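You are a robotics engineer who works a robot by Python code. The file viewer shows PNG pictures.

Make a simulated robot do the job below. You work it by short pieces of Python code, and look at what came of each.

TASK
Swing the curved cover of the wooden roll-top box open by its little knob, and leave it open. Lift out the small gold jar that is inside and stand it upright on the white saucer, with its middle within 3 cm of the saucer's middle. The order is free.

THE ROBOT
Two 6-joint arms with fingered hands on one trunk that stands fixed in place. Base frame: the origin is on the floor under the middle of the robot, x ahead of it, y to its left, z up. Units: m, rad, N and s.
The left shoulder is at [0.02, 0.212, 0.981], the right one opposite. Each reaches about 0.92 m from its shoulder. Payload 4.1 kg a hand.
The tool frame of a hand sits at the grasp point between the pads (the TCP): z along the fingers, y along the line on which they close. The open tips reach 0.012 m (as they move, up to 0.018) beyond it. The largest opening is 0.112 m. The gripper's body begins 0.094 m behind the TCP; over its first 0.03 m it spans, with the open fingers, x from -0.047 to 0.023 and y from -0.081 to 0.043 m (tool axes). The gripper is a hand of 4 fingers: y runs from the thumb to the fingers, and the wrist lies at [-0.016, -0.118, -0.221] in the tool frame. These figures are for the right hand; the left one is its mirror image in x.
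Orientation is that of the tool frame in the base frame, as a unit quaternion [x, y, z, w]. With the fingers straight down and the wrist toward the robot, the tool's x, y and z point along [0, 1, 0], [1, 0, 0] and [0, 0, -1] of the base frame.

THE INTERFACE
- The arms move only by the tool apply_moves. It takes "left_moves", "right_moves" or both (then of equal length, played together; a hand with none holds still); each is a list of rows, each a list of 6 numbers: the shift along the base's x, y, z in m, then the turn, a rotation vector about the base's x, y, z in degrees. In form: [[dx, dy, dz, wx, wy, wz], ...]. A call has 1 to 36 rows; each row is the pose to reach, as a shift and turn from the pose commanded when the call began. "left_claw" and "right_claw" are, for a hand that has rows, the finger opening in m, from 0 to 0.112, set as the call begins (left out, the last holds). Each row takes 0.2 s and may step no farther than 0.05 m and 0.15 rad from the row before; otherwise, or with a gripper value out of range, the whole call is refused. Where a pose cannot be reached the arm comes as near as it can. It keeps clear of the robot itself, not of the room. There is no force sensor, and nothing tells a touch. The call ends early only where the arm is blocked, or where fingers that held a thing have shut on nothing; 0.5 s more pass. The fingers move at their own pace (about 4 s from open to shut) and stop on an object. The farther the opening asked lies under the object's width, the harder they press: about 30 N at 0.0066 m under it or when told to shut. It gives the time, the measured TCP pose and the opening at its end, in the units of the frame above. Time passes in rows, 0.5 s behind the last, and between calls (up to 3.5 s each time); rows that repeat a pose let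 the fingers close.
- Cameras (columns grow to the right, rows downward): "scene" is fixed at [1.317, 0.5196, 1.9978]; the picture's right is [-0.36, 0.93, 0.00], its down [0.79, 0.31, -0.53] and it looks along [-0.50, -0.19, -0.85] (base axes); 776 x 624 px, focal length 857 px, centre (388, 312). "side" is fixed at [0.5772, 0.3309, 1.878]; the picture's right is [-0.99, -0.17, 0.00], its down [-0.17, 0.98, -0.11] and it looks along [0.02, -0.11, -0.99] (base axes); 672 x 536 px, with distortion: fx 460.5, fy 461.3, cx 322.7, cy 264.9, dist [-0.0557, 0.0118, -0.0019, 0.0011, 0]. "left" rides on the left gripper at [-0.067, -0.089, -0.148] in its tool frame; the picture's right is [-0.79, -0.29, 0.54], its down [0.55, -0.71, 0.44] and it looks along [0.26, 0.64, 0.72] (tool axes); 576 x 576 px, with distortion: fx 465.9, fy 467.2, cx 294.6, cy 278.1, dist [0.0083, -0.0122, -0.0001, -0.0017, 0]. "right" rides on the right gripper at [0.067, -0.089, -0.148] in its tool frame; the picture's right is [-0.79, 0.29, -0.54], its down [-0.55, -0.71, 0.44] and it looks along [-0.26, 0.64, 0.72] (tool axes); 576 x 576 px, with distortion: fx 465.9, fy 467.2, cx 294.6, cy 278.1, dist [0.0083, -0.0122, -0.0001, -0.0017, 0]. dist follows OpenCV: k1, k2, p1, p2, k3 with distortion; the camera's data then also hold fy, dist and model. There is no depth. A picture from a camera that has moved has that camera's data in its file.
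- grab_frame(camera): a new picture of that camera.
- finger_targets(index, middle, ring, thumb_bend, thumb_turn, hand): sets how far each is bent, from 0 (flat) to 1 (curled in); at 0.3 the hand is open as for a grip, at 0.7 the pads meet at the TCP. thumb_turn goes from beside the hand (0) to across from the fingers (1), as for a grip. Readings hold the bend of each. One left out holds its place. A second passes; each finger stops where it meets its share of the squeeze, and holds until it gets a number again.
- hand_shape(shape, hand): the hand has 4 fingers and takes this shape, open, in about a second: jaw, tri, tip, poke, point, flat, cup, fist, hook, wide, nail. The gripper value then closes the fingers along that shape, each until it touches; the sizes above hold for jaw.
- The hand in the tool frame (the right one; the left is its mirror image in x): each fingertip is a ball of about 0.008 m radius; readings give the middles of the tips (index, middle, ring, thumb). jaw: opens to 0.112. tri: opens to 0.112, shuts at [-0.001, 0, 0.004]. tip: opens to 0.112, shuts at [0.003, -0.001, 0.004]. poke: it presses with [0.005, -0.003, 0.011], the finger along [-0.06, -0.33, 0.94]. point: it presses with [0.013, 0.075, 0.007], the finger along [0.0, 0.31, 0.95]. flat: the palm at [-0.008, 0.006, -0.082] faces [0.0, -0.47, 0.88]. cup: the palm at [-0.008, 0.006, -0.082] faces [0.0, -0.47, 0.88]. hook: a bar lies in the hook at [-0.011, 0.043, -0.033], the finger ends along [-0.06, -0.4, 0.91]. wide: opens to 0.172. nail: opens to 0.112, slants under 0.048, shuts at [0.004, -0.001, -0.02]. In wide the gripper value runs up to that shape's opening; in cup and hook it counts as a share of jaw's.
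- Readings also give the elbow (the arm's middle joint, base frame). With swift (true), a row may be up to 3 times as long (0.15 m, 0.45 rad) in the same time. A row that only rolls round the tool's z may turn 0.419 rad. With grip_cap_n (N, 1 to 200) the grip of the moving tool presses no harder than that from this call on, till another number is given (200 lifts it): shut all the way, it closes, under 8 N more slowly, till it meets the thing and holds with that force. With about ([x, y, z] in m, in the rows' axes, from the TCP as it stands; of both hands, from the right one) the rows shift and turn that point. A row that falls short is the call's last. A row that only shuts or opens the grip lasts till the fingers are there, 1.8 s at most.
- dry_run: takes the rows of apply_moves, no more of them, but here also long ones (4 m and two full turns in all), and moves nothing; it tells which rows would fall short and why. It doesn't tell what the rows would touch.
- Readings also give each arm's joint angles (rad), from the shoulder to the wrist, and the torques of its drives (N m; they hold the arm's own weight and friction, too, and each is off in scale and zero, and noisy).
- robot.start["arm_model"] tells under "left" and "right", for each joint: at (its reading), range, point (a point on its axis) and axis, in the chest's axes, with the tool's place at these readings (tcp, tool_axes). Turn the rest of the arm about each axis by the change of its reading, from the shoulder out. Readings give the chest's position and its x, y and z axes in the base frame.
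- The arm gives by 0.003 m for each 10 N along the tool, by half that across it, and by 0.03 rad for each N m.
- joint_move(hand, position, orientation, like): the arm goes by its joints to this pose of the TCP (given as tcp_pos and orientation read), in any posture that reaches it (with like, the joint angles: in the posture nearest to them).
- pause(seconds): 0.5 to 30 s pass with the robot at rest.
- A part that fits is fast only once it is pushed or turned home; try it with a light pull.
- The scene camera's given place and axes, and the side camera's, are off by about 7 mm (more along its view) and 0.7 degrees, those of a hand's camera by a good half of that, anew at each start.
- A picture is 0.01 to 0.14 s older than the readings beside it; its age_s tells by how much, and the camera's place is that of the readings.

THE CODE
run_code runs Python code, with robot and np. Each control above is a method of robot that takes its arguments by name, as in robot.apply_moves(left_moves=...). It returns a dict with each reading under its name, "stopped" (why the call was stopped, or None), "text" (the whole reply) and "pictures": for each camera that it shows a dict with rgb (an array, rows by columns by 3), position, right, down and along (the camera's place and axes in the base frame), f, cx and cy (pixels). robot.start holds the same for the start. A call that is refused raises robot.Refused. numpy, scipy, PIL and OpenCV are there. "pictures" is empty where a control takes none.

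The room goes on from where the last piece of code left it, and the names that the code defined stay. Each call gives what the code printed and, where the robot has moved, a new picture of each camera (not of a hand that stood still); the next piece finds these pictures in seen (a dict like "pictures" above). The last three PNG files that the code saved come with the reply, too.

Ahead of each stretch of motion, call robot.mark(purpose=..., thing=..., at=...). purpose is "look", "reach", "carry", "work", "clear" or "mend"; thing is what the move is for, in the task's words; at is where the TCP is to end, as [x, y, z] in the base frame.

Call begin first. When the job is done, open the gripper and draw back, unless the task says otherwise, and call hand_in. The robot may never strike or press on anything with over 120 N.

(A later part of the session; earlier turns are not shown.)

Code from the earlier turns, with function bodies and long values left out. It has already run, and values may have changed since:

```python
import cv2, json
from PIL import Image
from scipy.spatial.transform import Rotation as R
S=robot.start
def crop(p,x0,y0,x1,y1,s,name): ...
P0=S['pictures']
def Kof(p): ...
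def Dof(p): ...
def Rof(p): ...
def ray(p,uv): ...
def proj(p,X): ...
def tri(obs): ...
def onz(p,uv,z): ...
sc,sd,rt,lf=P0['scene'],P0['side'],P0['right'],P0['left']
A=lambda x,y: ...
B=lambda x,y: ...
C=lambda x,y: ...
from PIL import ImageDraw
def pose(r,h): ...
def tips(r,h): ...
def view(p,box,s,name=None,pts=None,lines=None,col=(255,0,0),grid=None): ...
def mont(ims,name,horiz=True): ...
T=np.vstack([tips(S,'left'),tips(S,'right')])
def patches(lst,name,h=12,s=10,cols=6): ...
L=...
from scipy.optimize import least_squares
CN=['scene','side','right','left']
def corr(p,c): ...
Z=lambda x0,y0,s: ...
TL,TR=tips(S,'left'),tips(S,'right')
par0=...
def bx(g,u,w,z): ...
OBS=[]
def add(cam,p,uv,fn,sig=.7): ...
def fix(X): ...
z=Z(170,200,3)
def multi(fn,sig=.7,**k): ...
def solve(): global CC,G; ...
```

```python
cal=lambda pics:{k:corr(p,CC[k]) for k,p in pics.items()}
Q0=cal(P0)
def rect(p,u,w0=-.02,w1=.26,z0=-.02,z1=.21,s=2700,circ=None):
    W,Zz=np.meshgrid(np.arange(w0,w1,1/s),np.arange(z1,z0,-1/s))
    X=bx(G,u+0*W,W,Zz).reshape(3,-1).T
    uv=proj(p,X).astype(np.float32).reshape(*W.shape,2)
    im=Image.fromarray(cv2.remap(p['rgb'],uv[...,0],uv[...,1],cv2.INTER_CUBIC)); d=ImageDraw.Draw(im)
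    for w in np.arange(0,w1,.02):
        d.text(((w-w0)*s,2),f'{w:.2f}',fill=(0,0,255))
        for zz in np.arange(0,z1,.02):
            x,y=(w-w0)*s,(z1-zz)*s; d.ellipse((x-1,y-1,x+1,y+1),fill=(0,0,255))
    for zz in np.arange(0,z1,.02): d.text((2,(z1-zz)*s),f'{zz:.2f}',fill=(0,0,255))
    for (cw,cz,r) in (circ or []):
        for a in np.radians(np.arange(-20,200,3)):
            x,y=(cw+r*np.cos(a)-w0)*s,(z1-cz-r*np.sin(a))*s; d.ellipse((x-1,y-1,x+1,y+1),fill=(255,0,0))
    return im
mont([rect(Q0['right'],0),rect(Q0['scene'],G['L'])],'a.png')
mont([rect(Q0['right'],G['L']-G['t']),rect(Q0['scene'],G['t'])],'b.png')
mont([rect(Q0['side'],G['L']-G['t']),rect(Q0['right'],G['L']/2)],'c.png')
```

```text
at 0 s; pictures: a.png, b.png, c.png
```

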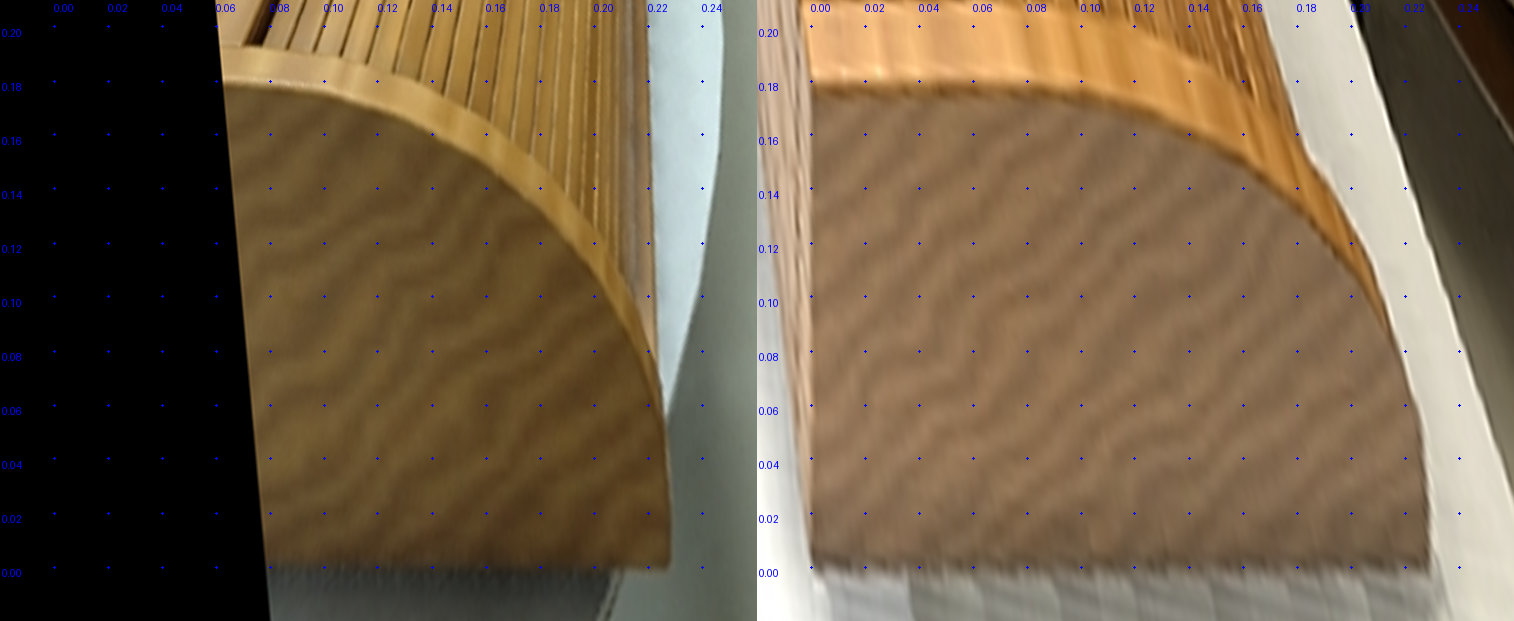

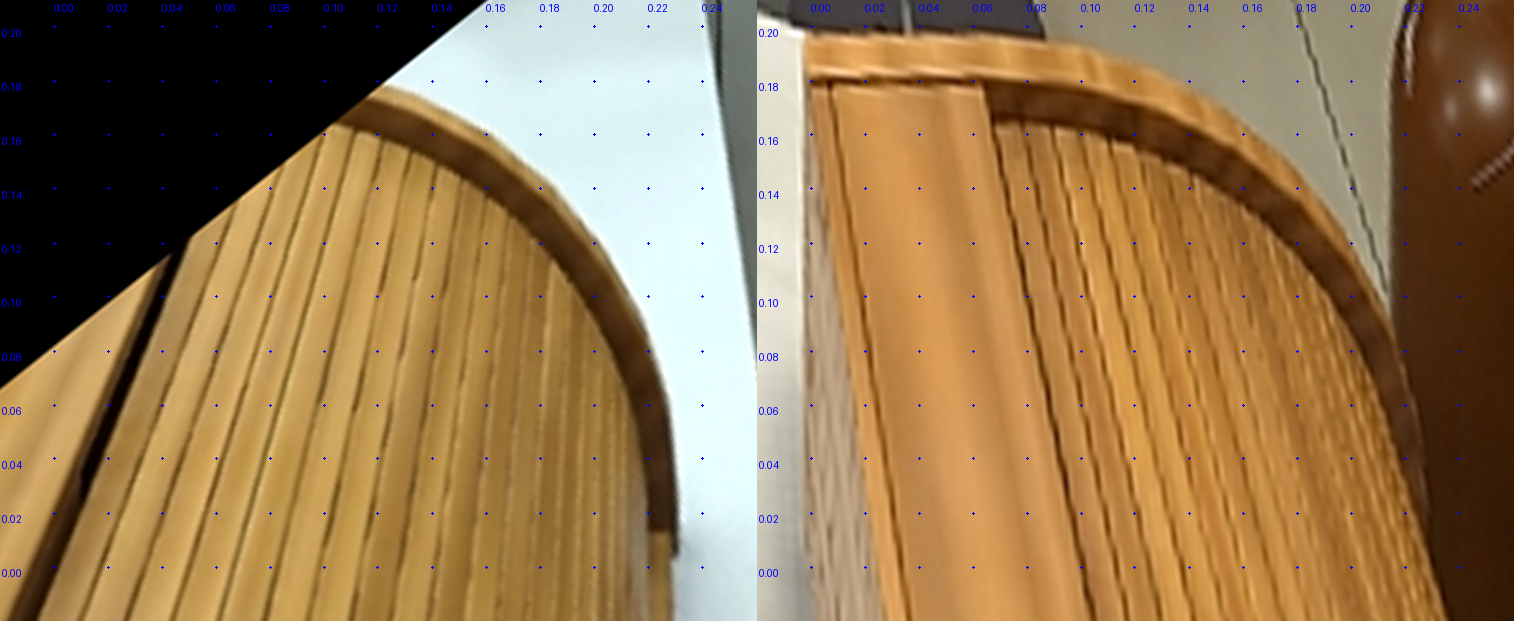

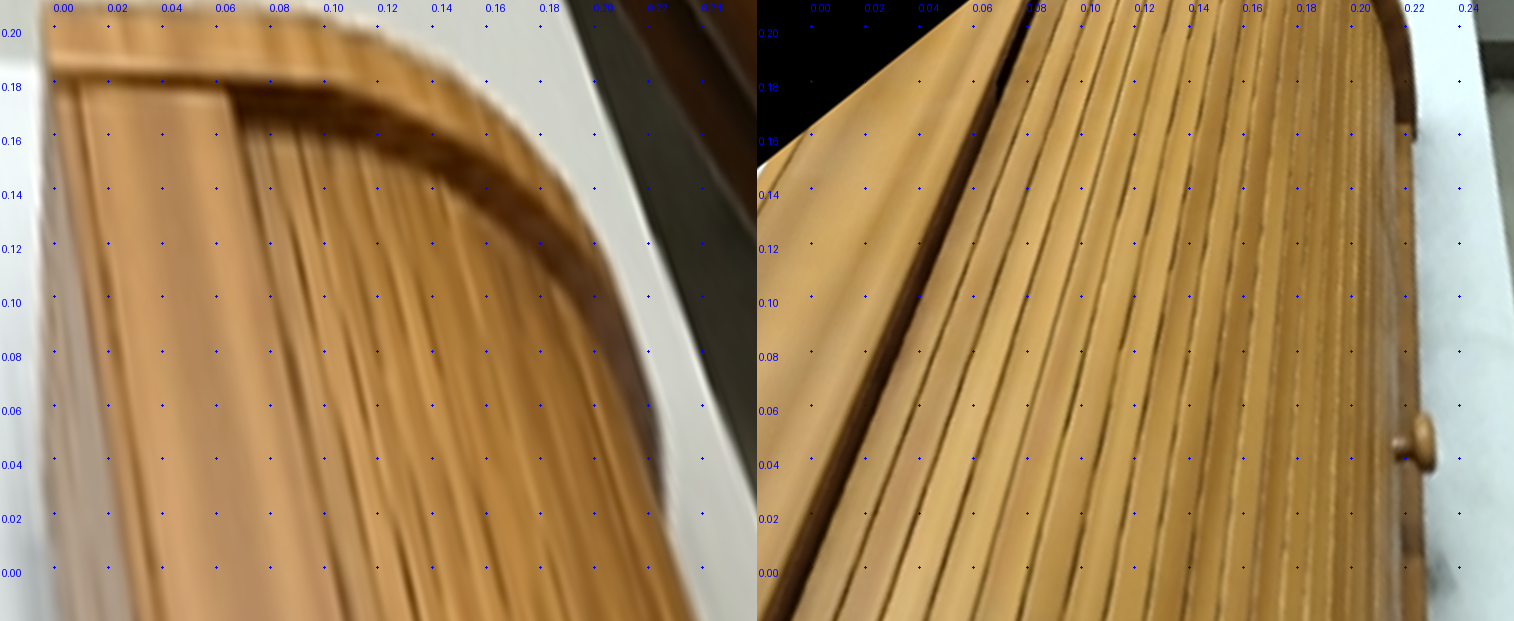

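```python
def avg(cam,n=6):
    ps=[robot.grab_frame(camera=cam)['pictures'][cam] for i in range(n)]
    p=dict(ps[-1]); p['rgb']=np.mean([q['rgb'] for q in ps],0).round().astype(np.uint8); return p
def gam(p,g):
    q=dict(p); q['rgb']=(255*(p['rgb']/255.)**g).astype(np.uint8); return q
pr=avg('right')
view(gam(pr,.55),(0,0,200,150),7,'a.png')
view(gam(pr,.8),(120,110,270,330),6,'b.png')
ps=avg('scene')
mont([view(gam(ps,.8),(280,240,360,300),9),view(gam(ps,.8),(175,380,215,420),14)],'c.png')
# fit of the outer profile
def circfit(P):
    P=np.array(P); s=least_squares(lambda x:np.hypot(P[:,0]-x[0],P[:,1]-x[1])-x[2],[.07,.02,.15]); return s.x,np.abs(s.fun).max()
f=lambda x,y:(x/2700-.02,.21-y/2700)
print(circfit([f(*a) for a in [(260,86),(325,92),(378,104),(432,127),(486,158),(540,203),(594,262),(625,315),(648,370),(662,430),(669,500)]]))
print(circfit([f(*a) for a in [(330,123),(378,135),(432,158),(486,190),(540,240),(594,312),(622,370),(640,440),(649,510)]]))
```

```text
(array([0.0734, 0.0238, 0.1544]), 0.0005326800166914336)
(array([0.0729, 0.0206, 0.1471]), 0.0005243154633113589)
at 0 s; pictures: a.png, b.png, c.png
```

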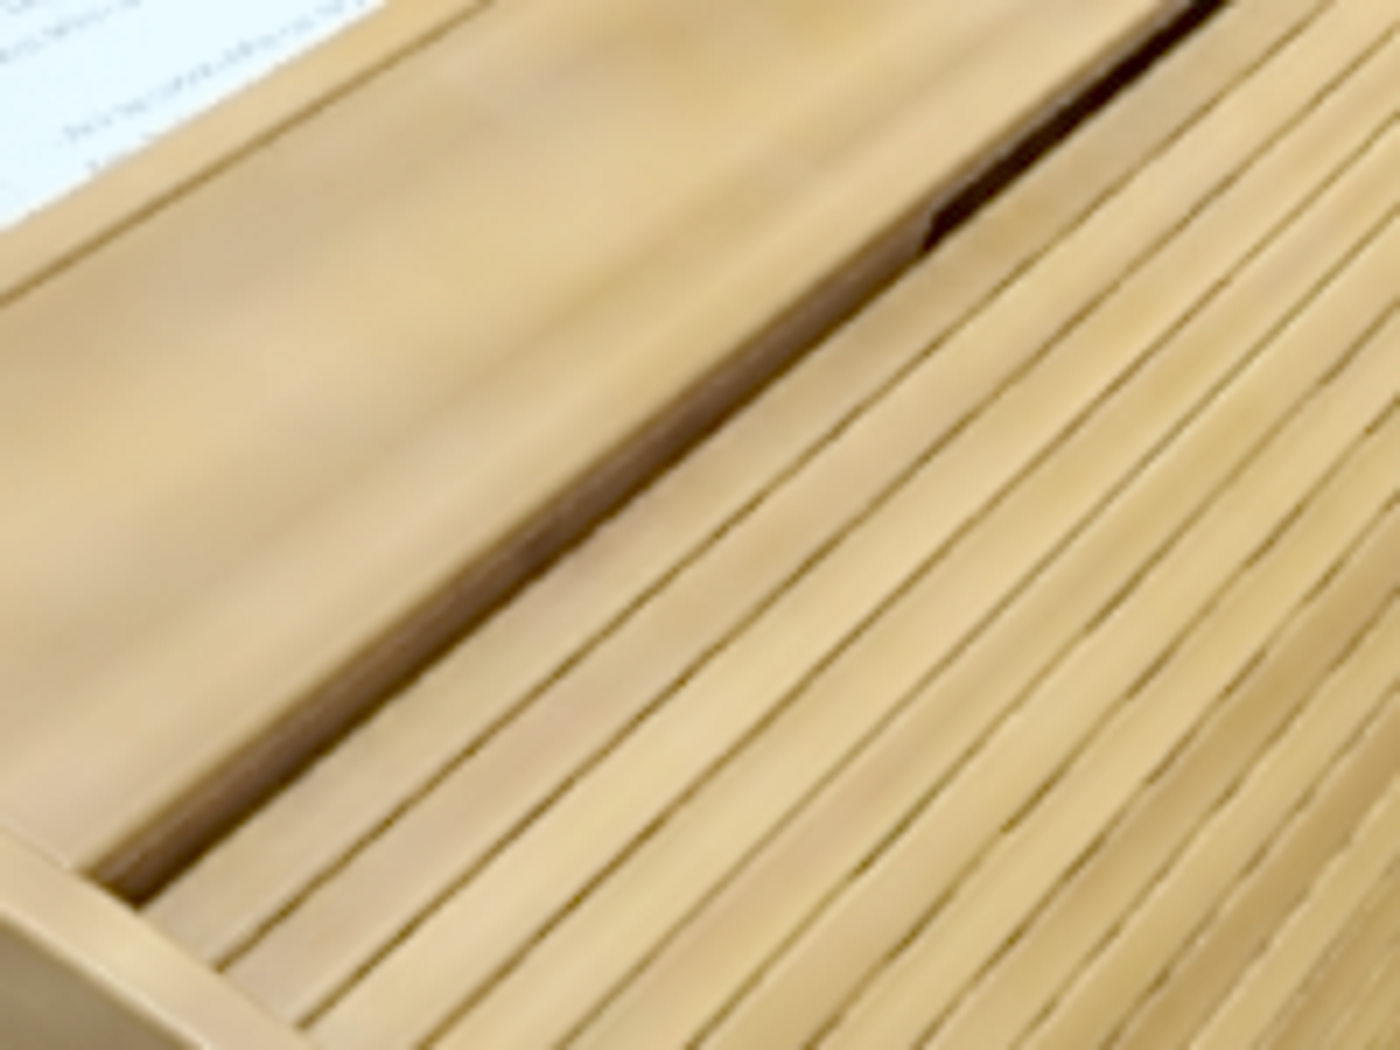

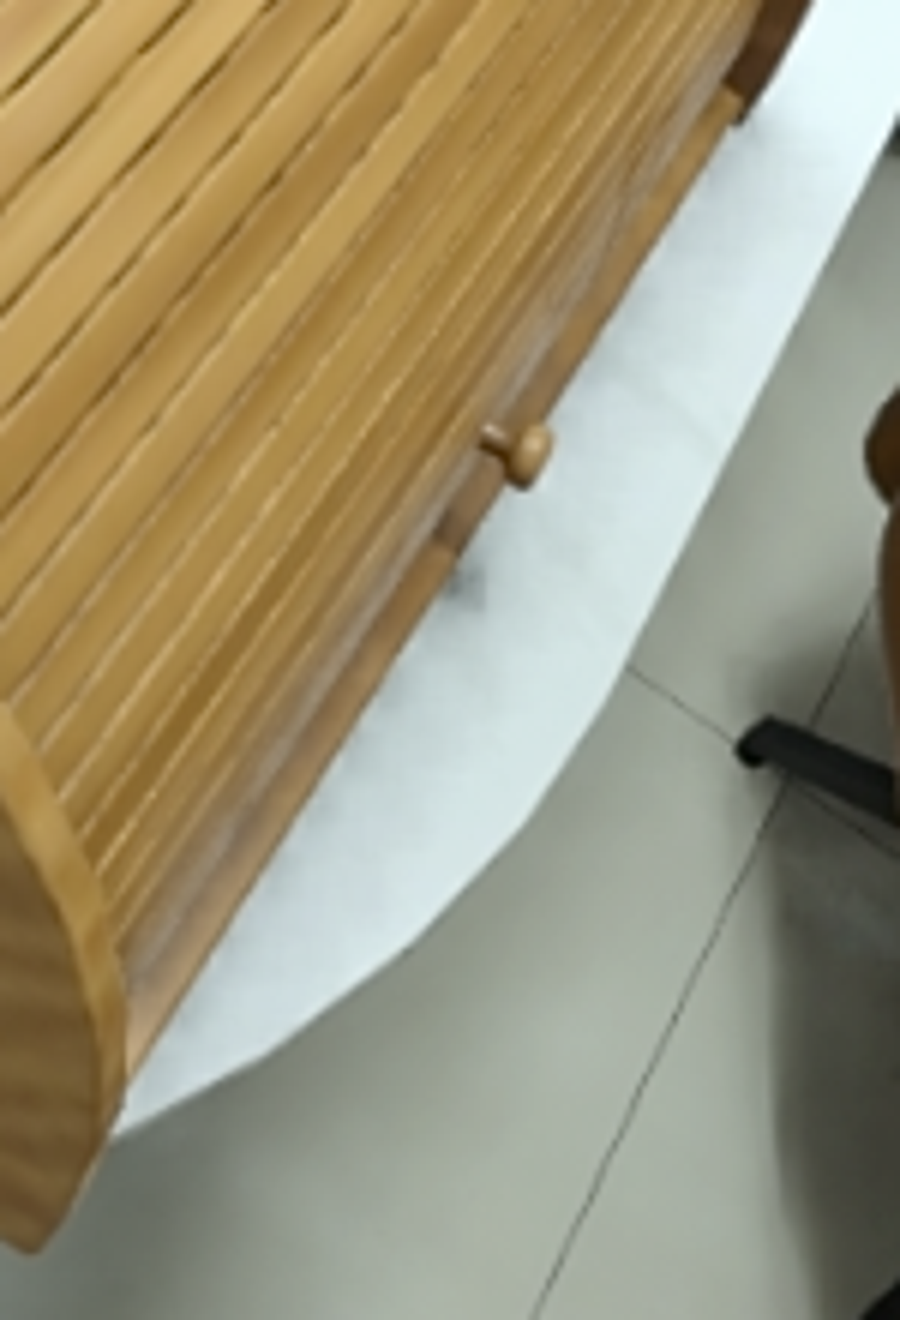

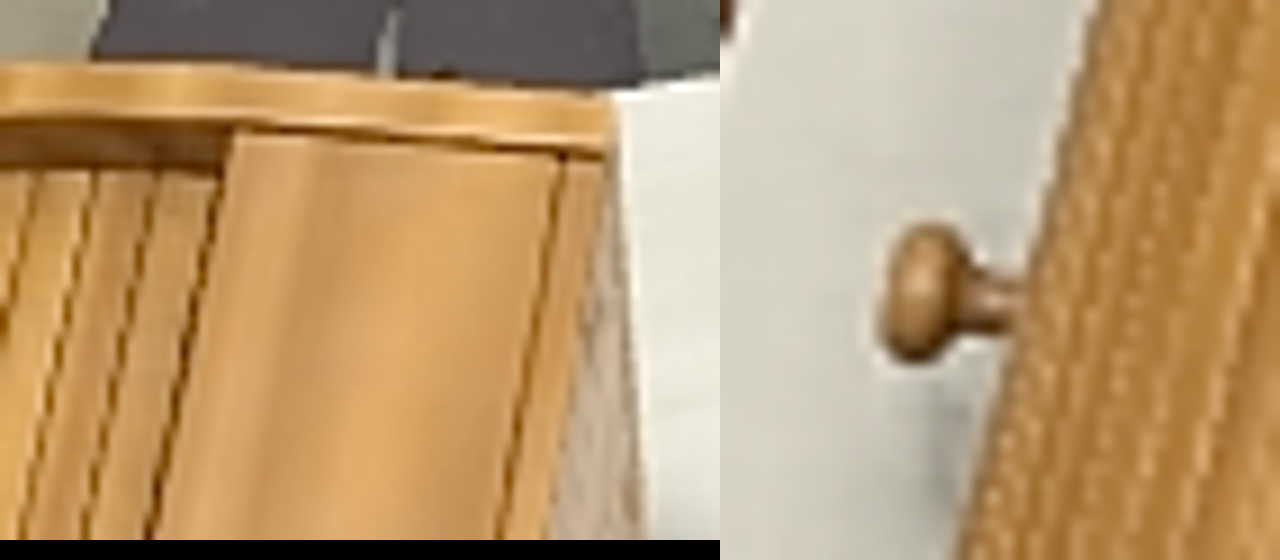

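```python
AM=S['arm_model']; CH=np.array([0,0,0.9805])
JI=[0,1,3,4,5,6]
def fk(h,q,full=False):
    m=AM[h]; Rm=np.eye(3); t=np.zeros(3); pts=[];axs=[]
    for i in range(7):
        p=np.array(m['point'][i]); a=np.array(m['axis'][i]); pts.append(Rm@p+t+CH); axs.append(Rm@a)
        if i==2: continue
        Ri=R.from_rotvec(a/np.linalg.norm(a)*(q[i]-m['at'][i])).as_matrix()
        t=t+Rm@(p-Ri@p); Rm=Rm@Ri
    X=Rm@np.array(m['tcp'])+t+CH; M=Rm@np.array(m['tool_axes']).T
    return (X,M,np.array(pts),np.array(axs)) if full else (X,M)
def ik(h,X,Rq,q0):
    rg=np.array(AM[h]['range'])[JI]
    def mk(x):
        q=np.zeros(7); q[JI]=x; return q
    def res(x):
        P,M=fk(h,mk(x)); return np.r_[P-X,.25*(R.from_matrix(M)*Rq.inv()).as_rotvec()]
    s=least_squares(res,np.clip(np.array(q0)[JI],rg[:,0]+1e-4,rg[:,1]-1e-4),bounds=(rg[:,0],rg[:,1]))
    return mk(s.x),np.linalg.norm(s.fun)
qR=np.array(S['right_joint angles']); qL=np.array(S['left_joint angles'])
X,M,pts,_=fk('right',qR,True); print(X,(pts[5]-X)@M,(pts[6]-X)@M)
for e in [.035,.1,.2,.3,.4,.5,.6,.7,.8,1]:
    q=qR.copy();q[3]=e; p=fk('right',q,True)[2]; print(e,np.linalg.norm(p[5]-p[1]))
cp=np.array([rt['position'],lf['position'],pts[5],pts[6],*fk('left',qL,True)[2][3:]])
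pd_=corr(avg('side'),CC['side'])
view(pd_,(370,0,672,130),5,'a.png',pts=cp); view(pd_,(395,210,672,380),5,'b.png',pts=cp)
print('armrest',tri([(Q0['scene'],(200,240)),(Q0['side'],(365,170))]))
```

```text
[ 0.4851 -0.139   1.1176] [-0.0165 -0.1182 -0.2214] [-0.0165 -0.0761 -0.1655]
0.035 0.6579697283275269
0.1 0.661007272055533
0.2 0.6643462986590808
0.3 0.6660606916813816
0.4 0.6661458891936032
0.5 0.6646016645631022
0.6 0.6614321266517351
0.7 0.6566457162744795
0.8 0.6502551992888165
1 0.6327344759112753
armrest (array([ 0.5479, -0.0897,  0.7652]), [[22.7, 4.7], [-1.9, -16.1]])
at 0 s; pictures: a.png, b.png
```

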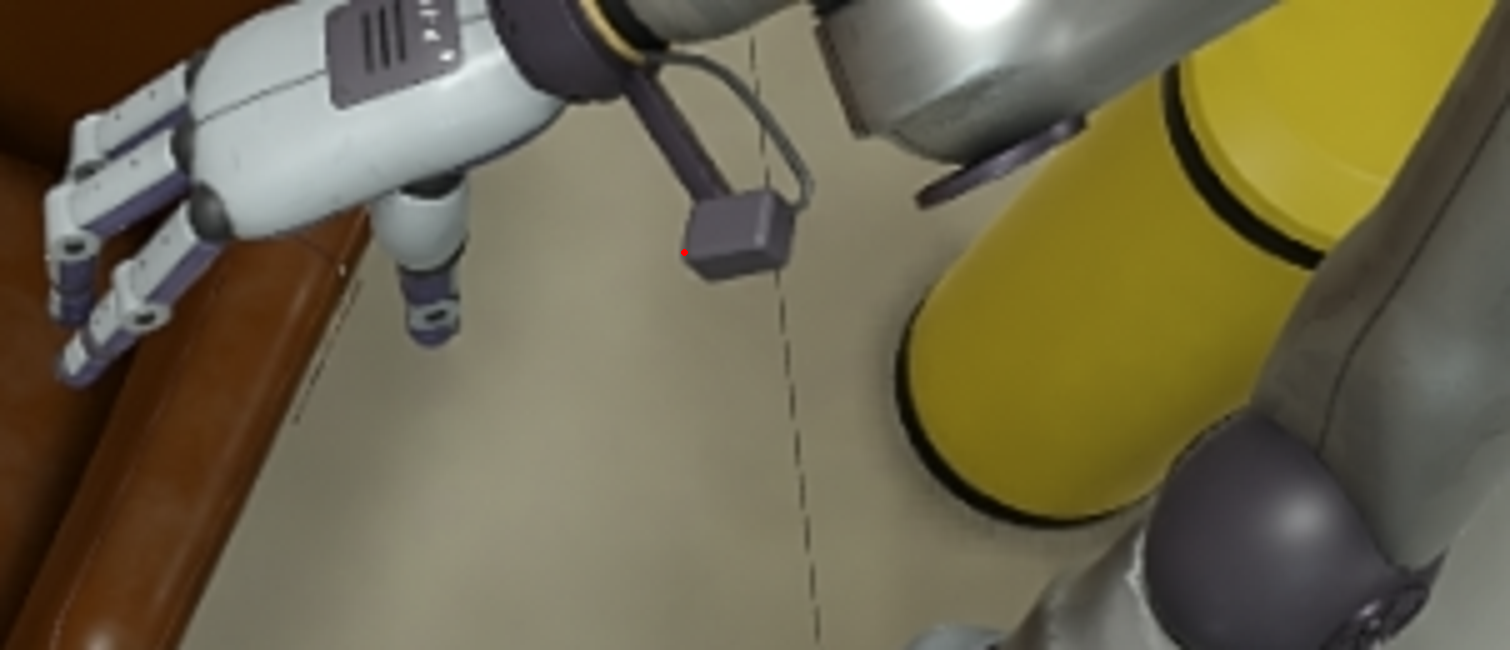

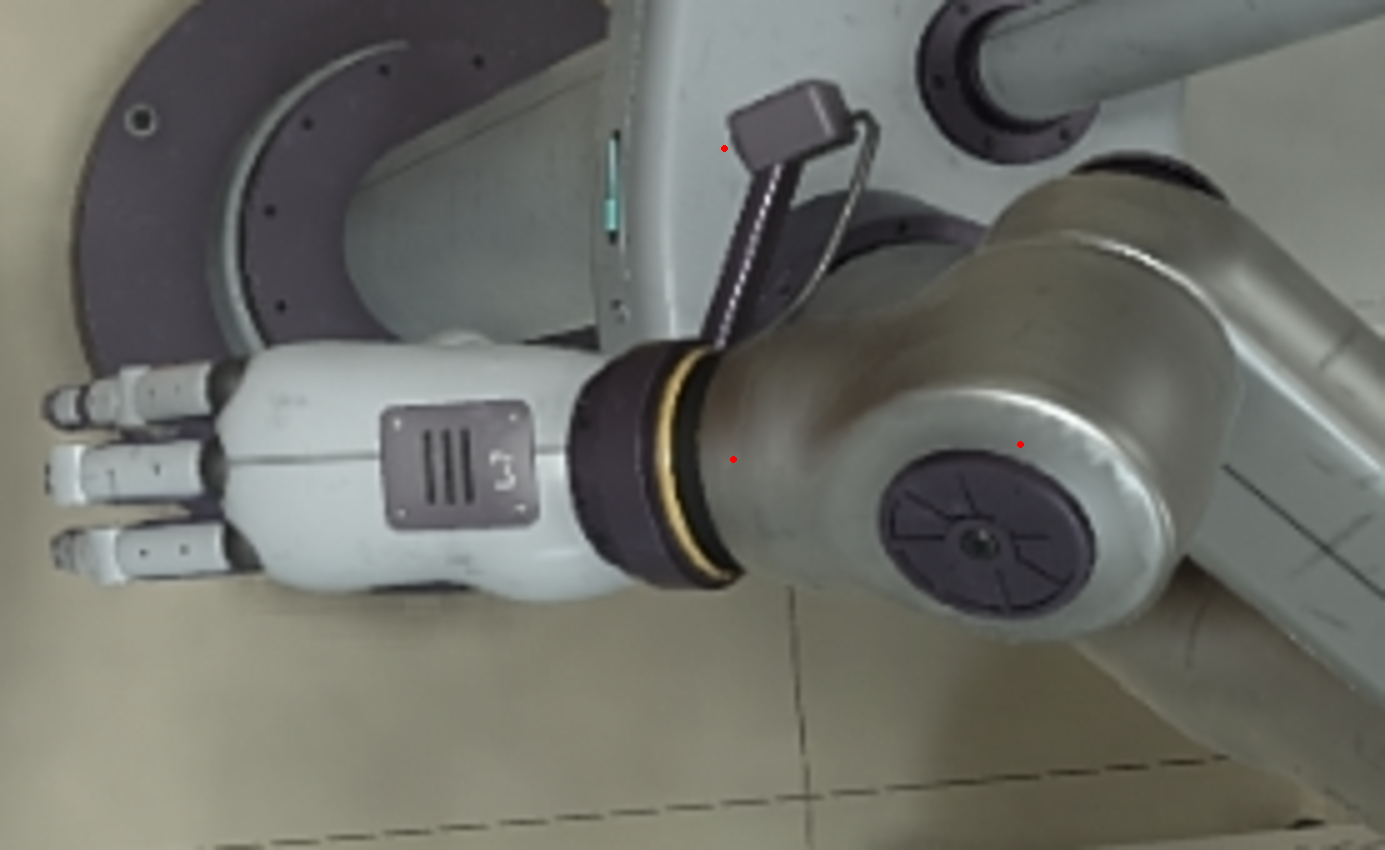

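```python
cw,cz,Rc,Rs=.0732,.0228,.145,.1553
def axes():
    c,s=np.cos(G['yaw']),np.sin(G['yaw']); return np.array([c,s,0]),np.array([s,-c,0]),np.array([0,0,1.])
U,Wv,UP=axes()
def tobox(X):
    d=np.atleast_2d(X)-bx(G,0,0,0); return np.stack([d@U,d@Wv,d[:,2]],1)
def seg(a,b,r,n=4): return [(*(np.array(a)+(np.array(b)-np.array(a))*t),r) for t in np.linspace(0,1,n)]
def handS(h,op=.016,mode='tip'):
    y=op/2+.008; k=op/.112
    s=[]
    for x in(-.032,-.012,.008): s+=seg((x,-.04,-.122),(x,.028,-.082),.018,5)
    s+=seg((-.016,-.05,-.135),(-.016,-.09,-.185),.034,4)+[(-.016,-.118,-.221,.062)]
    s+=seg((.003,-.03,-.09),(.002,-.036-.015*k,-.055),.018,3)+seg((.001,-.036-.015*k,-.05),(0,-y-.014*(1-k),-.018),.011,3)
    fx=[(.014,.009)] if mode=='tip' else [(.014,.009),(-.011,-.011),(-.037,-.032)]
    for a,b in fx:
        s+=seg((a,.032,-.075),(a,.04+.03*k,-.033),.011,3)+seg((a,.04+.03*k,-.033),(b,y+.014*(1-.7*k),-.01),.009,3)
    s+=[(.072,-.1,-.161,.022)]+seg((.015,-.075,-.165),(.06,-.095,-.162),.007,3)
    s=np.array(s)
    if h=='left': s[:,0]*=-1
    return s
def sdbox(B,lo,hi):
    c=(np.array(lo)+hi)/2; e=(np.array(hi)-lo)/2; q=np.abs(B-c)-e
    return np.linalg.norm(np.maximum(q,0),axis=1)+np.minimum(q.max(1),0)
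def prof(B,r):
    dw=np.maximum(B[:,1]-cw,0); dz=np.maximum(B[:,2]-cz,0)
    return np.maximum(np.hypot(dw,dz)-r,-B[:,1])
def ext(d2,du): return np.hypot(np.maximum(d2,0),np.maximum(du,0))+np.minimum(np.maximum(d2,du),0)
def sdf(X,solid=True):
    B=tobox(X); L=G['L']
    d=[ext(prof(B,Rs),np.abs(B[:,0]-.006)-.006),ext(prof(B,Rs),np.abs(B[:,0]-L+.006)-.006),
       sdbox(B,(0,0,.169),(L,G['Dt'],.179)),sdbox(B,(0,0,0),(L,.01,.179)),sdbox(B,(0,0,0),(L,.228,.014)),B[:,2]]
    if solid: d.append(ext(prof(B,Rc),np.abs(B[:,0]-L/2)-L/2))
    return np.min(d,0)
SH={'right':np.array([.02,-.2119,.9805]),'left':np.array([.02,.2119,.9805])}
WR={'right':np.array([-.0165,-.1182,-.2214]),'left':np.array([.0165,-.1182,-.2214])}
rk=np.hypot(G['dk']-cw,G['zk']-cz); ph0=np.arctan2(G['zk']-cz,G['dk']-cw); print(rk,np.degrees(ph0))
rad=lambda ph:np.cos(ph)*Wv+np.sin(ph)*UP
tan=lambda ph:-np.sin(ph)*Wv+np.cos(ph)*UP
knob=lambda ph,r=None:bx(G,G['L']/2,cw,cz)+(r or rk)*rad(ph)
def frame(z,y):
    z=np.array(z,float);z/=np.linalg.norm(z); y=np.array(y,float);y=y-z*(y@z);y/=np.linalg.norm(y); return R.from_matrix(np.stack([np.cross(y,z),y,z],1))
PP=np.array([.003,-.001,.004])
HS=handS('right'); need=np.clip(np.linalg.norm(HS[:,:3],axis=1)*.13,.004,.02)
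phs=np.linspace(ph0,np.radians(89),9)
def plan(wrel=1.,wt=3.,dmax=.658):
    R0=frame(U*.7-UP*.6-Wv*.3,UP)
    def rots(x): return [R.from_rotvec(x[3*i:3*i+3])*R0 for i in range(len(phs))]
    def res(x):
        r=[];Rs_=rots(x)
        for i,(ph,q) in enumerate(zip(phs,Rs_)):
            t=knob(ph)-q.apply(PP); M=q.as_matrix()
            r.append(300*max(0,np.linalg.norm(t+q.apply(WR['right'])-SH['right'])-dmax))
            r+=list(150*np.minimum(0,sdf(t+q.apply(HS[:,:3]))-HS[:,3]-need))
            r.append(wt*(2 if i==0 else 1)*(M[:,1]@rad(ph))); r.append(.3*(M[:,1]@U))
            if i:
                rel=(q*Rs_[i-1].inv()*R.from_rotvec(U*(ph-phs[i-1]))).as_rotvec(); r+=list(wrel*4*rel)
        return np.array(r)
    s=least_squares(res,np.concatenate([-U*(p-ph0)*.6 for p in phs])); Rs_=rots(s.x); q0=qR
    for i,(ph,q) in enumerate(zip(phs,Rs_)):
        t=knob(ph)-q.apply(PP); M=q.as_matrix(); c=sdf(t+q.apply(HS[:,:3]))-HS[:,3]
        F=np.stack([U,tan(ph),rad(ph)]); q0,e=ik('right',t,q,q0)
        print(round(np.degrees(ph)),'d',round(np.linalg.norm(t+q.apply(WR['right'])-SH['right']),3),'y',np.round(F@M[:,1],2),'z',np.round(F@M[:,2],2),'clr',round(c.min(),3),'cam',round(c[-4],3),np.round(q0,2),round(e,4))
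    return Rs_
print(np.cross(Wv,UP),U)
RA=plan(); print(); RB=plan(wt=1)
```

```text
0.15545752528828555 8.893319350087047
[-0.9687 -0.2481  0.    ] [0.9687 0.2481 0.    ]
9 d 0.659 y [0.85 0.5  0.15] z [ 0.51 -0.74 -0.44] clr 0.008 cam 0.017 [-0.15  1.48  0.    0.72 -0.85 -0.22  0.74] 0.0
19 d 0.658 y [0.83 0.56 0.1 ] z [ 0.52 -0.69 -0.5 ] clr 0.009 cam 0.019 [-0.16  1.43  0.    0.77 -0.97 -0.24  0.68] 0.0
29 d 0.658 y [0.76 0.65 0.04] z [ 0.56 -0.63 -0.54] clr 0.008 cam 0.02 [-0.17  1.39  0.    0.8  -1.1  -0.28  0.6 ] 0.0
39 d 0.657 y [0.69 0.72 0.02] z [ 0.6  -0.56 -0.57] clr 0.008 cam 0.02 [-0.2   1.35  0.    0.83 -1.16 -0.28  0.48] 0.0
49 d 0.657 y [0.64 0.76 0.03] z [ 0.62 -0.5  -0.6 ] clr 0.009 cam 0.022 [-0.24  1.33  0.    0.84 -1.24 -0.24  0.43] 0.0
59 d 0.658 y [0.62 0.78 0.07] z [ 0.64 -0.45 -0.63] clr 0.011 cam 0.023 [-0.29  1.31  0.    0.83 -1.3  -0.16  0.39] 0.0
69 d 0.658 y [0.62 0.77 0.14] z [ 0.65 -0.4  -0.65] clr 0.013 cam 0.021 [-0.38  1.32  0.    0.8  -1.09 -0.04  0.13] 0.0
79 d 0.658 y [0.63 0.73 0.26] z [ 0.66 -0.33 -0.68] clr 0.01 cam 0.019 [-0.47  1.4   0.    0.57 -0.59  0.14 -0.36] 0.0029
89 d 0.66 y [0.64 0.66 0.39] z [ 0.67 -0.22 -0.71] clr 0.007 cam 0.016 [-0.52  1.62  0.    0.08 -0.41  0.39 -0.54] 0.0

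9 d 0.658 y [0.83 0.5  0.25] z [ 0.55 -0.64 -0.54] clr 0.007 cam 0.019 [-0.12  1.5   0.    0.73 -0.83 -0.34  0.84] 0.0
19 d 0.655 y [0.82 0.53 0.23] z [ 0.55 -0.61 -0.58] clr 0.008 cam 0.022 [-0.15  1.43  0.    0.78 -0.83 -0.31  0.69] 0.0
29 d 0.653 y [0.81 0.55 0.21] z [ 0.55 -0.57 -0.61] clr 0.009 cam 0.026 [-0.2   1.38  0.    0.81 -0.82 -0.25  0.55] 0.0
39 d 0.652 y [0.79 0.57 0.22] z [ 0.55 -0.53 -0.64] clr 0.01 cam 0.028 [-0.25  1.34  0.    0.82 -0.78 -0.18  0.4 ] 0.0
49 d 0.652 y [0.78 0.59 0.23] z [ 0.56 -0.48 -0.67] clr 0.01 cam 0.03 [-0.31  1.33  0.    0.79 -0.68 -0.08  0.2 ] 0.0
59 d 0.653 y [0.76 0.59 0.26] z [ 0.57 -0.43 -0.7 ] clr 0.01 cam 0.031 [-0.38  1.35  0.    0.64 -0.35  0.08 -0.22] 0.0013
69 d 0.655 y [0.74 0.6  0.3 ] z [ 0.59 -0.37 -0.72] clr 0.009 cam 0.031 [-0.42  1.4   0.    0.56 -0.58  0.15 -0.08] 0.0066
79 d 0.657 y [0.72 0.59 0.36] z [ 0.61 -0.3  -0.73] clr 0.008 cam 0.027 [-0.49  1.62  0.    0.03 -0.41  0.43 -0.37] 0.0006
89 d 0.658 y [0.7  0.57 0.43] z [ 0.64 -0.23 -0.73] clr 0.006 cam 0.019 [-0.53  1.65  0.    0.04 -0.58  0.39 -0.28] 0.0
at 0 s; pictures: none, as the robot has not moved
```

```python
PL=np.array([.24,.97,0]); PP=np.array([.004,-.0005,.0035])
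def mkq(x):
    q=np.zeros(7); q[JI]=x; return q
def planj(wrel=1.,wt=2.,emin=.66,q6=.22,init=None,sgn=-1):
    n=len(phs)
    def one(i,x):
        ph=phs[i]; X,M=fk('right',mkq(x)); r=list(1000*(X+M@PP-knob(ph)))
        r+=[20*max(0,emin-x[2]),20*max(0,q6-sgn*x[4])]
        r+=list(150*np.minimum(0,sdf(X+HS[:,:3]@M.T)-HS[:,3]-need))
        r+=[wt*(2 if i==0 else 1)*((M@PL)@rad(ph)),.3*((M@PL)@U)]
        return r,M
    cache={}
    def res(x):
        x=x.reshape(n,6); r=[];Ms=[]
        for i in range(n):
            k=(i,x[i].tobytes())
            if k not in cache: cache[k]=one(i,x[i])
            a,M=cache[k]; r+=a; Ms.append(M)
            if i:
                r+=list(wrel*4*(R.from_matrix(M@Ms[i-1].T)*R.from_rotvec(U*(phs[i]-phs[i-1]))).as_rotvec()); r+=list(.8*(x[i]-x[i-1]))
        return np.array(r)
    x0=np.array([[-.15-.04*i,1.45,.75,-.85-.2*i,-.3,.8+.05*i] for i in range(n)]) if init is None else init
    s=least_squares(res,x0.ravel(),max_nfev=150); xs=s.x.reshape(n,6); out=[]
    for ph,x in zip(phs,xs):
        X,M=fk('right',mkq(x)); c=sdf(X+HS[:,:3]@M.T)-HS[:,3]; F=np.stack([U,tan(ph),rad(ph)]); out.append(R.from_matrix(M))
        print(round(np.degrees(ph)),'pl',np.round(F@M@PL,2),'z',np.round(F@M[:,2],2),'clr',round(c.min(),3),'cam',round(c[-4],3),np.round(x,2),round(np.linalg.norm(X+M@PP-knob(ph)),4))
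    print(s.cost,'rel',np.degrees((out[-1]*out[0].inv()*R.from_rotvec(U*(phs[-1]-phs[0]))).magnitude()))
    return out,xs
RA,xa=planj()
```

```text
9 pl [0.73 0.68 0.02] z [ 0.56 -0.59 -0.58] clr 0.009 cam 0.02 [-0.08  1.56  0.66 -1.01 -0.45  0.98] 0.0
19 pl [0.69 0.72 0.01] z [ 0.57 -0.54 -0.62] clr 0.011 cam 0.024 [-0.09  1.49  0.71 -1.07 -0.45  0.89] 0.0
29 pl [0.64 0.77 0.  ] z [ 0.57 -0.48 -0.66] clr 0.012 cam 0.029 [-0.12  1.44  0.75 -1.16 -0.43  0.82] 0.0
39 pl [0.59 0.8  0.01] z [ 0.58 -0.43 -0.69] clr 0.013 cam 0.032 [-0.15  1.4   0.77 -1.26 -0.39  0.78] 0.0
49 pl [0.55 0.84 0.02] z [ 0.59 -0.37 -0.71] clr 0.013 cam 0.034 [-0.19  1.37  0.77 -1.38 -0.35  0.76] 0.0
59 pl [0.5  0.87 0.04] z [ 0.61 -0.31 -0.73] clr 0.013 cam 0.034 [-0.23  1.35  0.76 -1.52 -0.3   0.77] 0.0
69 pl [0.45 0.89 0.09] z [ 0.64 -0.25 -0.73] clr 0.012 cam 0.031 [-0.27  1.35  0.74 -1.66 -0.25  0.79] 0.0
79 pl [0.4  0.9  0.15] z [ 0.66 -0.17 -0.73] clr 0.01 cam 0.026 [-0.3   1.36  0.71 -1.79 -0.22  0.81] 0.0
89 pl [0.35 0.9  0.25] z [ 0.7  -0.07 -0.71] clr 0.008 cam 0.018 [-0.33  1.4   0.66 -1.9  -0.21  0.84] 0.0001
0.850622287541731 rel 32.7514945368293
at 0 s; pictures: none, as the robot has not moved
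```

```python
def planj2(init,wrel=.6,wpl=2.5,wt=2.,emin=.66,q6=.22,wu=.4):
    n=len(phs); cache={}
    def one(i,x):
        ph=phs[i]; X,M=fk('right',mkq(x)); r=list(1000*(X+M@PP-knob(ph)))
        r+=[20*max(0,emin-x[2]),20*max(0,q6+x[4])]
        r+=list(150*np.minimum(0,sdf(X+HS[:,:3]@M.T)-HS[:,3]-need))
        pl=np.stack([U,tan(ph),rad(ph)])@M@PL
        return r+[wt*(2 if i==0 else 1)*pl[2],wu*pl[0]],M,pl
    def res(x):
        x=x.reshape(n,6); r=[];pv=None
        for i in range(n):
            k=(i,x[i].tobytes())
            if k not in cache: cache[k]=one(i,x[i])
            a,M,pl=cache[k]; r+=a
            if i:
                r+=list(wrel*4*(R.from_matrix(M@pv[0].T)*R.from_rotvec(U*(phs[i]-phs[i-1]))).as_rotvec())+list(.8*(x[i]-x[i-1]))+list(4*wpl*(pl-pv[1]))
            pv=(M,pl)
        return np.array(r)
    s=least_squares(res,init.ravel(),max_nfev=150); xs=s.x.reshape(n,6); out=[]
    for ph,x in zip(phs,xs):
        X,M=fk('right',mkq(x)); c=sdf(X+HS[:,:3]@M.T)-HS[:,3]; F=np.stack([U,tan(ph),rad(ph)]); out.append(R.from_matrix(M))
        print(round(np.degrees(ph)),'pl',np.round(F@M@PL,2),'z',np.round(F@M[:,2],2),'clr',round(c.min(),3),'cam',round(c[-4],3),np.round(x,2),round(np.linalg.norm(X+M@PP-knob(ph)),4))
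    print(s.cost,'rel',np.degrees((out[-1]*out[0].inv()*R.from_rotvec(U*(phs[-1]-phs[0]))).magnitude()))
    return out,xs
RB,xb=planj2(xa)
from scipy.spatial.transform import Slerp
CMD={h:pose(S,h) for h in('left','right')}
def rows(h,poses):
    t0,q0=CMD[h]; return [[*map(float,t-t0),*map(float,(q*q0.inv()).as_rotvec(degrees=True))] for t,q in poses]
arc=[(knob(p)-q.apply(PP),q) for p,q in zip(phs,RB)]
pre=(arc[0][0]+.035*Wv+.02*UP-.015*U,RB[0])
print(pre[0],RB[0].as_quat(),np.degrees((RB[0]*CMD['right'][1].inv()).magnitude()))
print(robot.dry_run(right_moves=rows('right',[pre]+arc))['text'])
view(Q0['scene'],(0,80,240,340),4,'a.png'); view(Q0['side'],(300,30,460,200),6,'b.png')
```

```text
9 pl [0.71 0.69 0.07] z [ 0.59 -0.54 -0.6 ] clr 0.008 cam 0.018 [-0.07  1.57  0.65 -0.95 -0.49  0.97] 0.0001
19 pl [0.68 0.73 0.08] z [ 0.59 -0.47 -0.66] clr 0.01 cam 0.025 [-0.08  1.52  0.69 -1.04 -0.5   0.92] 0.0
29 pl [0.64 0.77 0.09] z [ 0.58 -0.4  -0.71] clr 0.011 cam 0.031 [-0.1   1.47  0.72 -1.14 -0.49  0.89] 0.0
39 pl [0.59 0.8  0.1 ] z [ 0.58 -0.34 -0.74] clr 0.011 cam 0.035 [-0.13  1.43  0.73 -1.25 -0.46  0.87] 0.0
49 pl [0.55 0.82 0.12] z [ 0.59 -0.28 -0.76] clr 0.011 cam 0.038 [-0.16  1.39  0.74 -1.37 -0.42  0.86] 0.0
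59 pl [0.51 0.85 0.14] z [ 0.6  -0.23 -0.77] clr 0.011 cam 0.037 [-0.2   1.37  0.73 -1.5  -0.37  0.86] 0.0
69 pl [0.46 0.87 0.17] z [ 0.62 -0.18 -0.76] clr 0.011 cam 0.034 [-0.25  1.37  0.71 -1.64 -0.31  0.86] 0.0
79 pl [0.41 0.89 0.21] z [ 0.65 -0.13 -0.75] clr 0.009 cam 0.028 [-0.29  1.37  0.69 -1.79 -0.25  0.87] 0.0
89 pl [0.36 0.9  0.25] z [ 0.69 -0.08 -0.72] clr 0.008 cam 0.019 [-0.34  1.4   0.65 -1.94 -0.2   0.88] 0.0001
2.3012675320837097 rel 29.327405262805016
[ 0.8495 -0.0345  0.8129] [ 0.5478  0.717   0.4307 -0.0207] 51.16845504809281
right hand would fall short: row 1, 2, 3, 4, 5, 6, 7, 8, 9, 10 (row 1: the arm can't take that pose from this posture; short by 0.322 m and 0.593 rad; another posture of the arm reaches the last pose)
right fingertips at the last pose, as now bent (base frame): [[0.832, 0.213, 0.946], [0.847, 0.203, 0.959], [0.86, 0.191, 0.975], [0.8, 0.098, 0.902]]
at 0 s; pictures: scene, side, a.png, b.png
```

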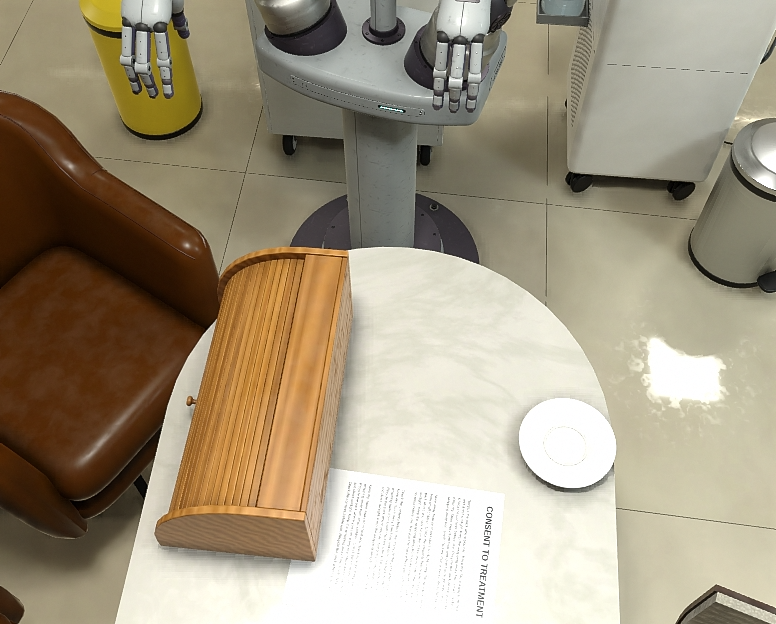

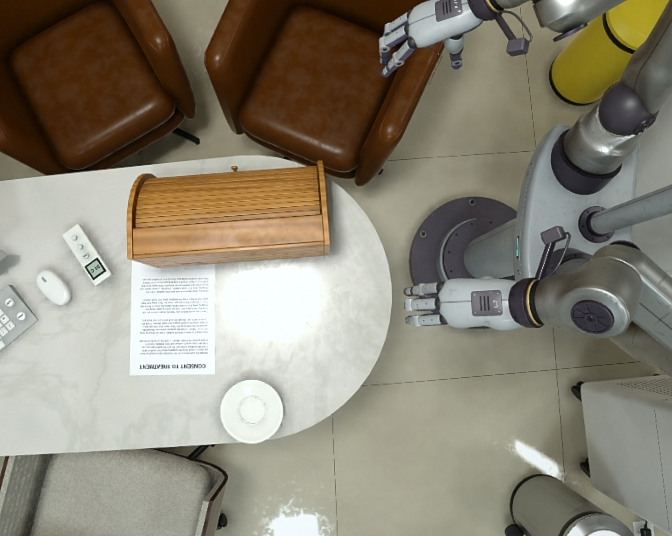

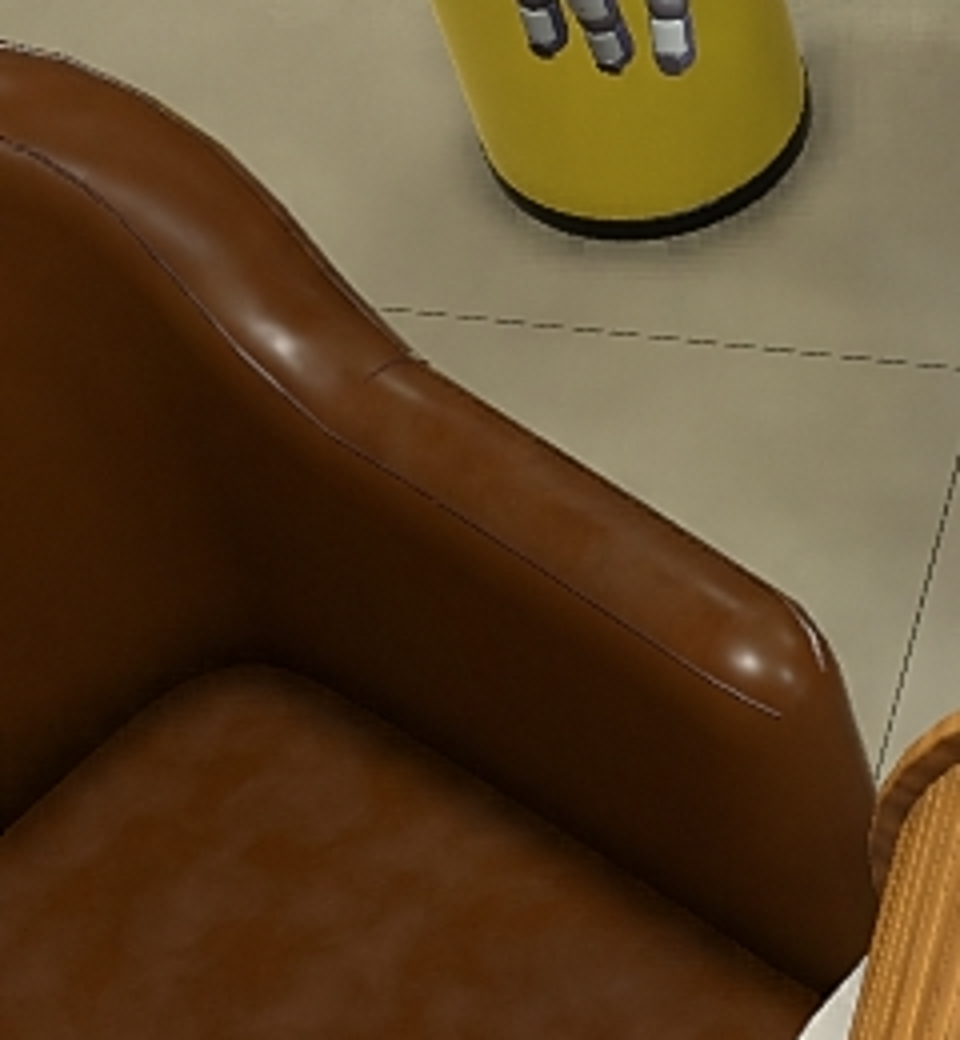

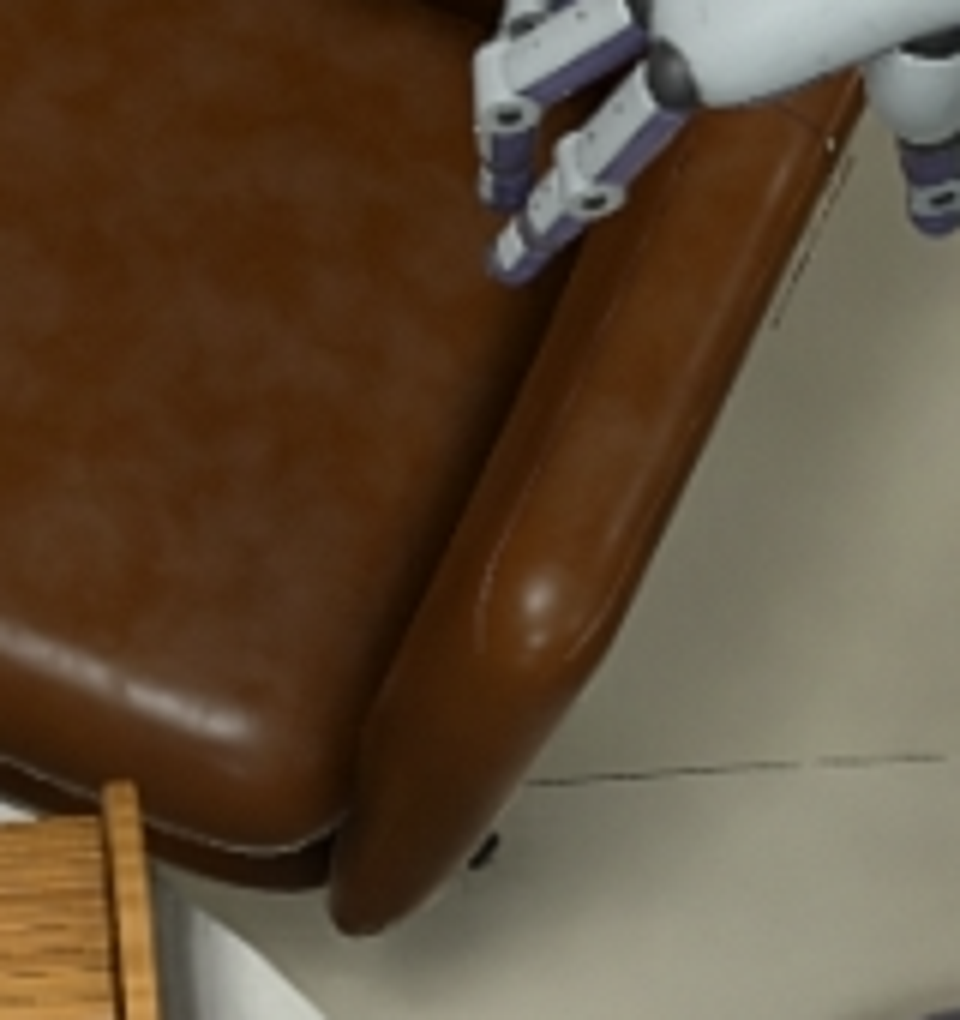

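```python
print('armrest',tri([(Q0['scene'],(194.5,258.3)),(Q0['side'],(379.7,138))]))
pre=(arc[0][0]+.035*Wv+.025*UP-.012*U,RB[0])
qpre,e=ik('right',*pre,mkq(xb[0])); print(qpre,e)
HO=handS('right',.112)
path=[]
for s_ in np.linspace(0,1,25)[1:]:
    q=qR+(qpre-qR)*s_; X,M,pts,_=fk('right',q,True); path.append((X,R.from_matrix(M)))
    print(np.round(X,3),np.round(tobox(X)[0],3),round((sdf(X+HO[:,:3]@M.T)-HO[:,3]).min(),3),round(q[5],2),np.round(pts[3],2))
print(robot.dry_run(right_moves=rows('right',path+arc))['text'])
```

```text
armrest (array([ 0.5046, -0.2009,  0.6156]), [[-0.0, -0.0], [-0.0, 0.0]])
[-0.0319  1.4468  0.      0.8193 -0.9482 -0.5441  0.9384] 9.630707974932018e-10
[ 0.511 -0.129  1.115] [-0.153  0.274  0.369] 0.258 0.75 [ 0.12 -0.28  1.33]
[ 0.537 -0.119  1.111] [-0.126  0.271  0.365] 0.249 0.69 [ 0.14 -0.27  1.33]
[ 0.562 -0.11   1.106] [-0.099  0.269  0.36 ] 0.241 0.64 [ 0.15 -0.26  1.33]
[ 0.587 -0.101  1.1  ] [-0.073  0.267  0.354] 0.235 0.58 [ 0.17 -0.26  1.32]
[ 0.611 -0.093  1.093] [-0.047  0.265  0.347] 0.23 0.52 [ 0.19 -0.25  1.31]
[ 0.635 -0.086  1.085] [-0.023  0.264  0.339] 0.223 0.47 [ 0.21 -0.24  1.3 ]
[ 0.657 -0.079  1.076] [0.001 0.263 0.33 ] 0.206 0.41 [ 0.22 -0.24  1.29]
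[ 0.679 -0.073  1.066] [0.024 0.262 0.32 ] 0.19 0.36 [ 0.24 -0.23  1.28]
[ 0.7   -0.067  1.055] [0.046 0.261 0.309] 0.176 0.3 [ 0.26 -0.23  1.27]
[ 0.72  -0.062  1.043] [0.066 0.261 0.298] 0.163 0.24 [ 0.27 -0.22  1.26]
[ 0.739 -0.057  1.031] [0.085 0.261 0.285] 0.151 0.19 [ 0.29 -0.22  1.24]
[ 0.756 -0.053  1.017] [0.104 0.262 0.272] 0.141 0.13 [ 0.3  -0.21  1.23]
[ 0.773 -0.049  1.003] [0.12  0.262 0.258] 0.133 0.07 [ 0.31 -0.21  1.21]
[ 0.788 -0.046  0.989] [0.136 0.263 0.243] 0.125 0.02 [ 0.33 -0.21  1.19]
[ 0.801 -0.043  0.973] [0.149 0.263 0.228] 0.113 -0.04 [ 0.34 -0.21  1.18]
[ 0.813 -0.041  0.957] [0.162 0.264 0.212] 0.101 -0.09 [ 0.35 -0.21  1.16]
[ 0.824 -0.039  0.941] [0.172 0.265 0.195] 0.09 -0.15 [ 0.36 -0.2   1.14]
[ 0.833 -0.037  0.924] [0.182 0.266 0.179] 0.079 -0.21 [ 0.37 -0.2   1.12]
[ 0.84  -0.036  0.907] [0.189 0.266 0.161] 0.069 -0.26 [ 0.37 -0.2   1.1 ]
[ 0.846 -0.035  0.889] [0.195 0.267 0.144] 0.06 -0.32 [ 0.38 -0.2   1.08]
[ 0.85  -0.034  0.872] [0.199 0.267 0.126] 0.052 -0.38 [ 0.39 -0.2   1.06]
[ 0.853 -0.034  0.854] [0.201 0.267 0.108] 0.046 -0.43 [ 0.39 -0.2   1.04]
[ 0.853 -0.034  0.836] [0.202 0.267 0.09 ] 0.041 -0.49 [ 0.39 -0.2   1.02]
[ 0.852 -0.034  0.818] [0.201 0.267 0.072] 0.035 -0.54 [ 0.39 -0.2   0.99]
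every row is in reach
right fingertips at the last pose, as now bent (base frame): [[0.832, 0.213, 0.946], [0.847, 0.203, 0.959], [0.86, 0.191, 0.975], [0.8, 0.098, 0.902]]
at 0 s; pictures: scene, side
```

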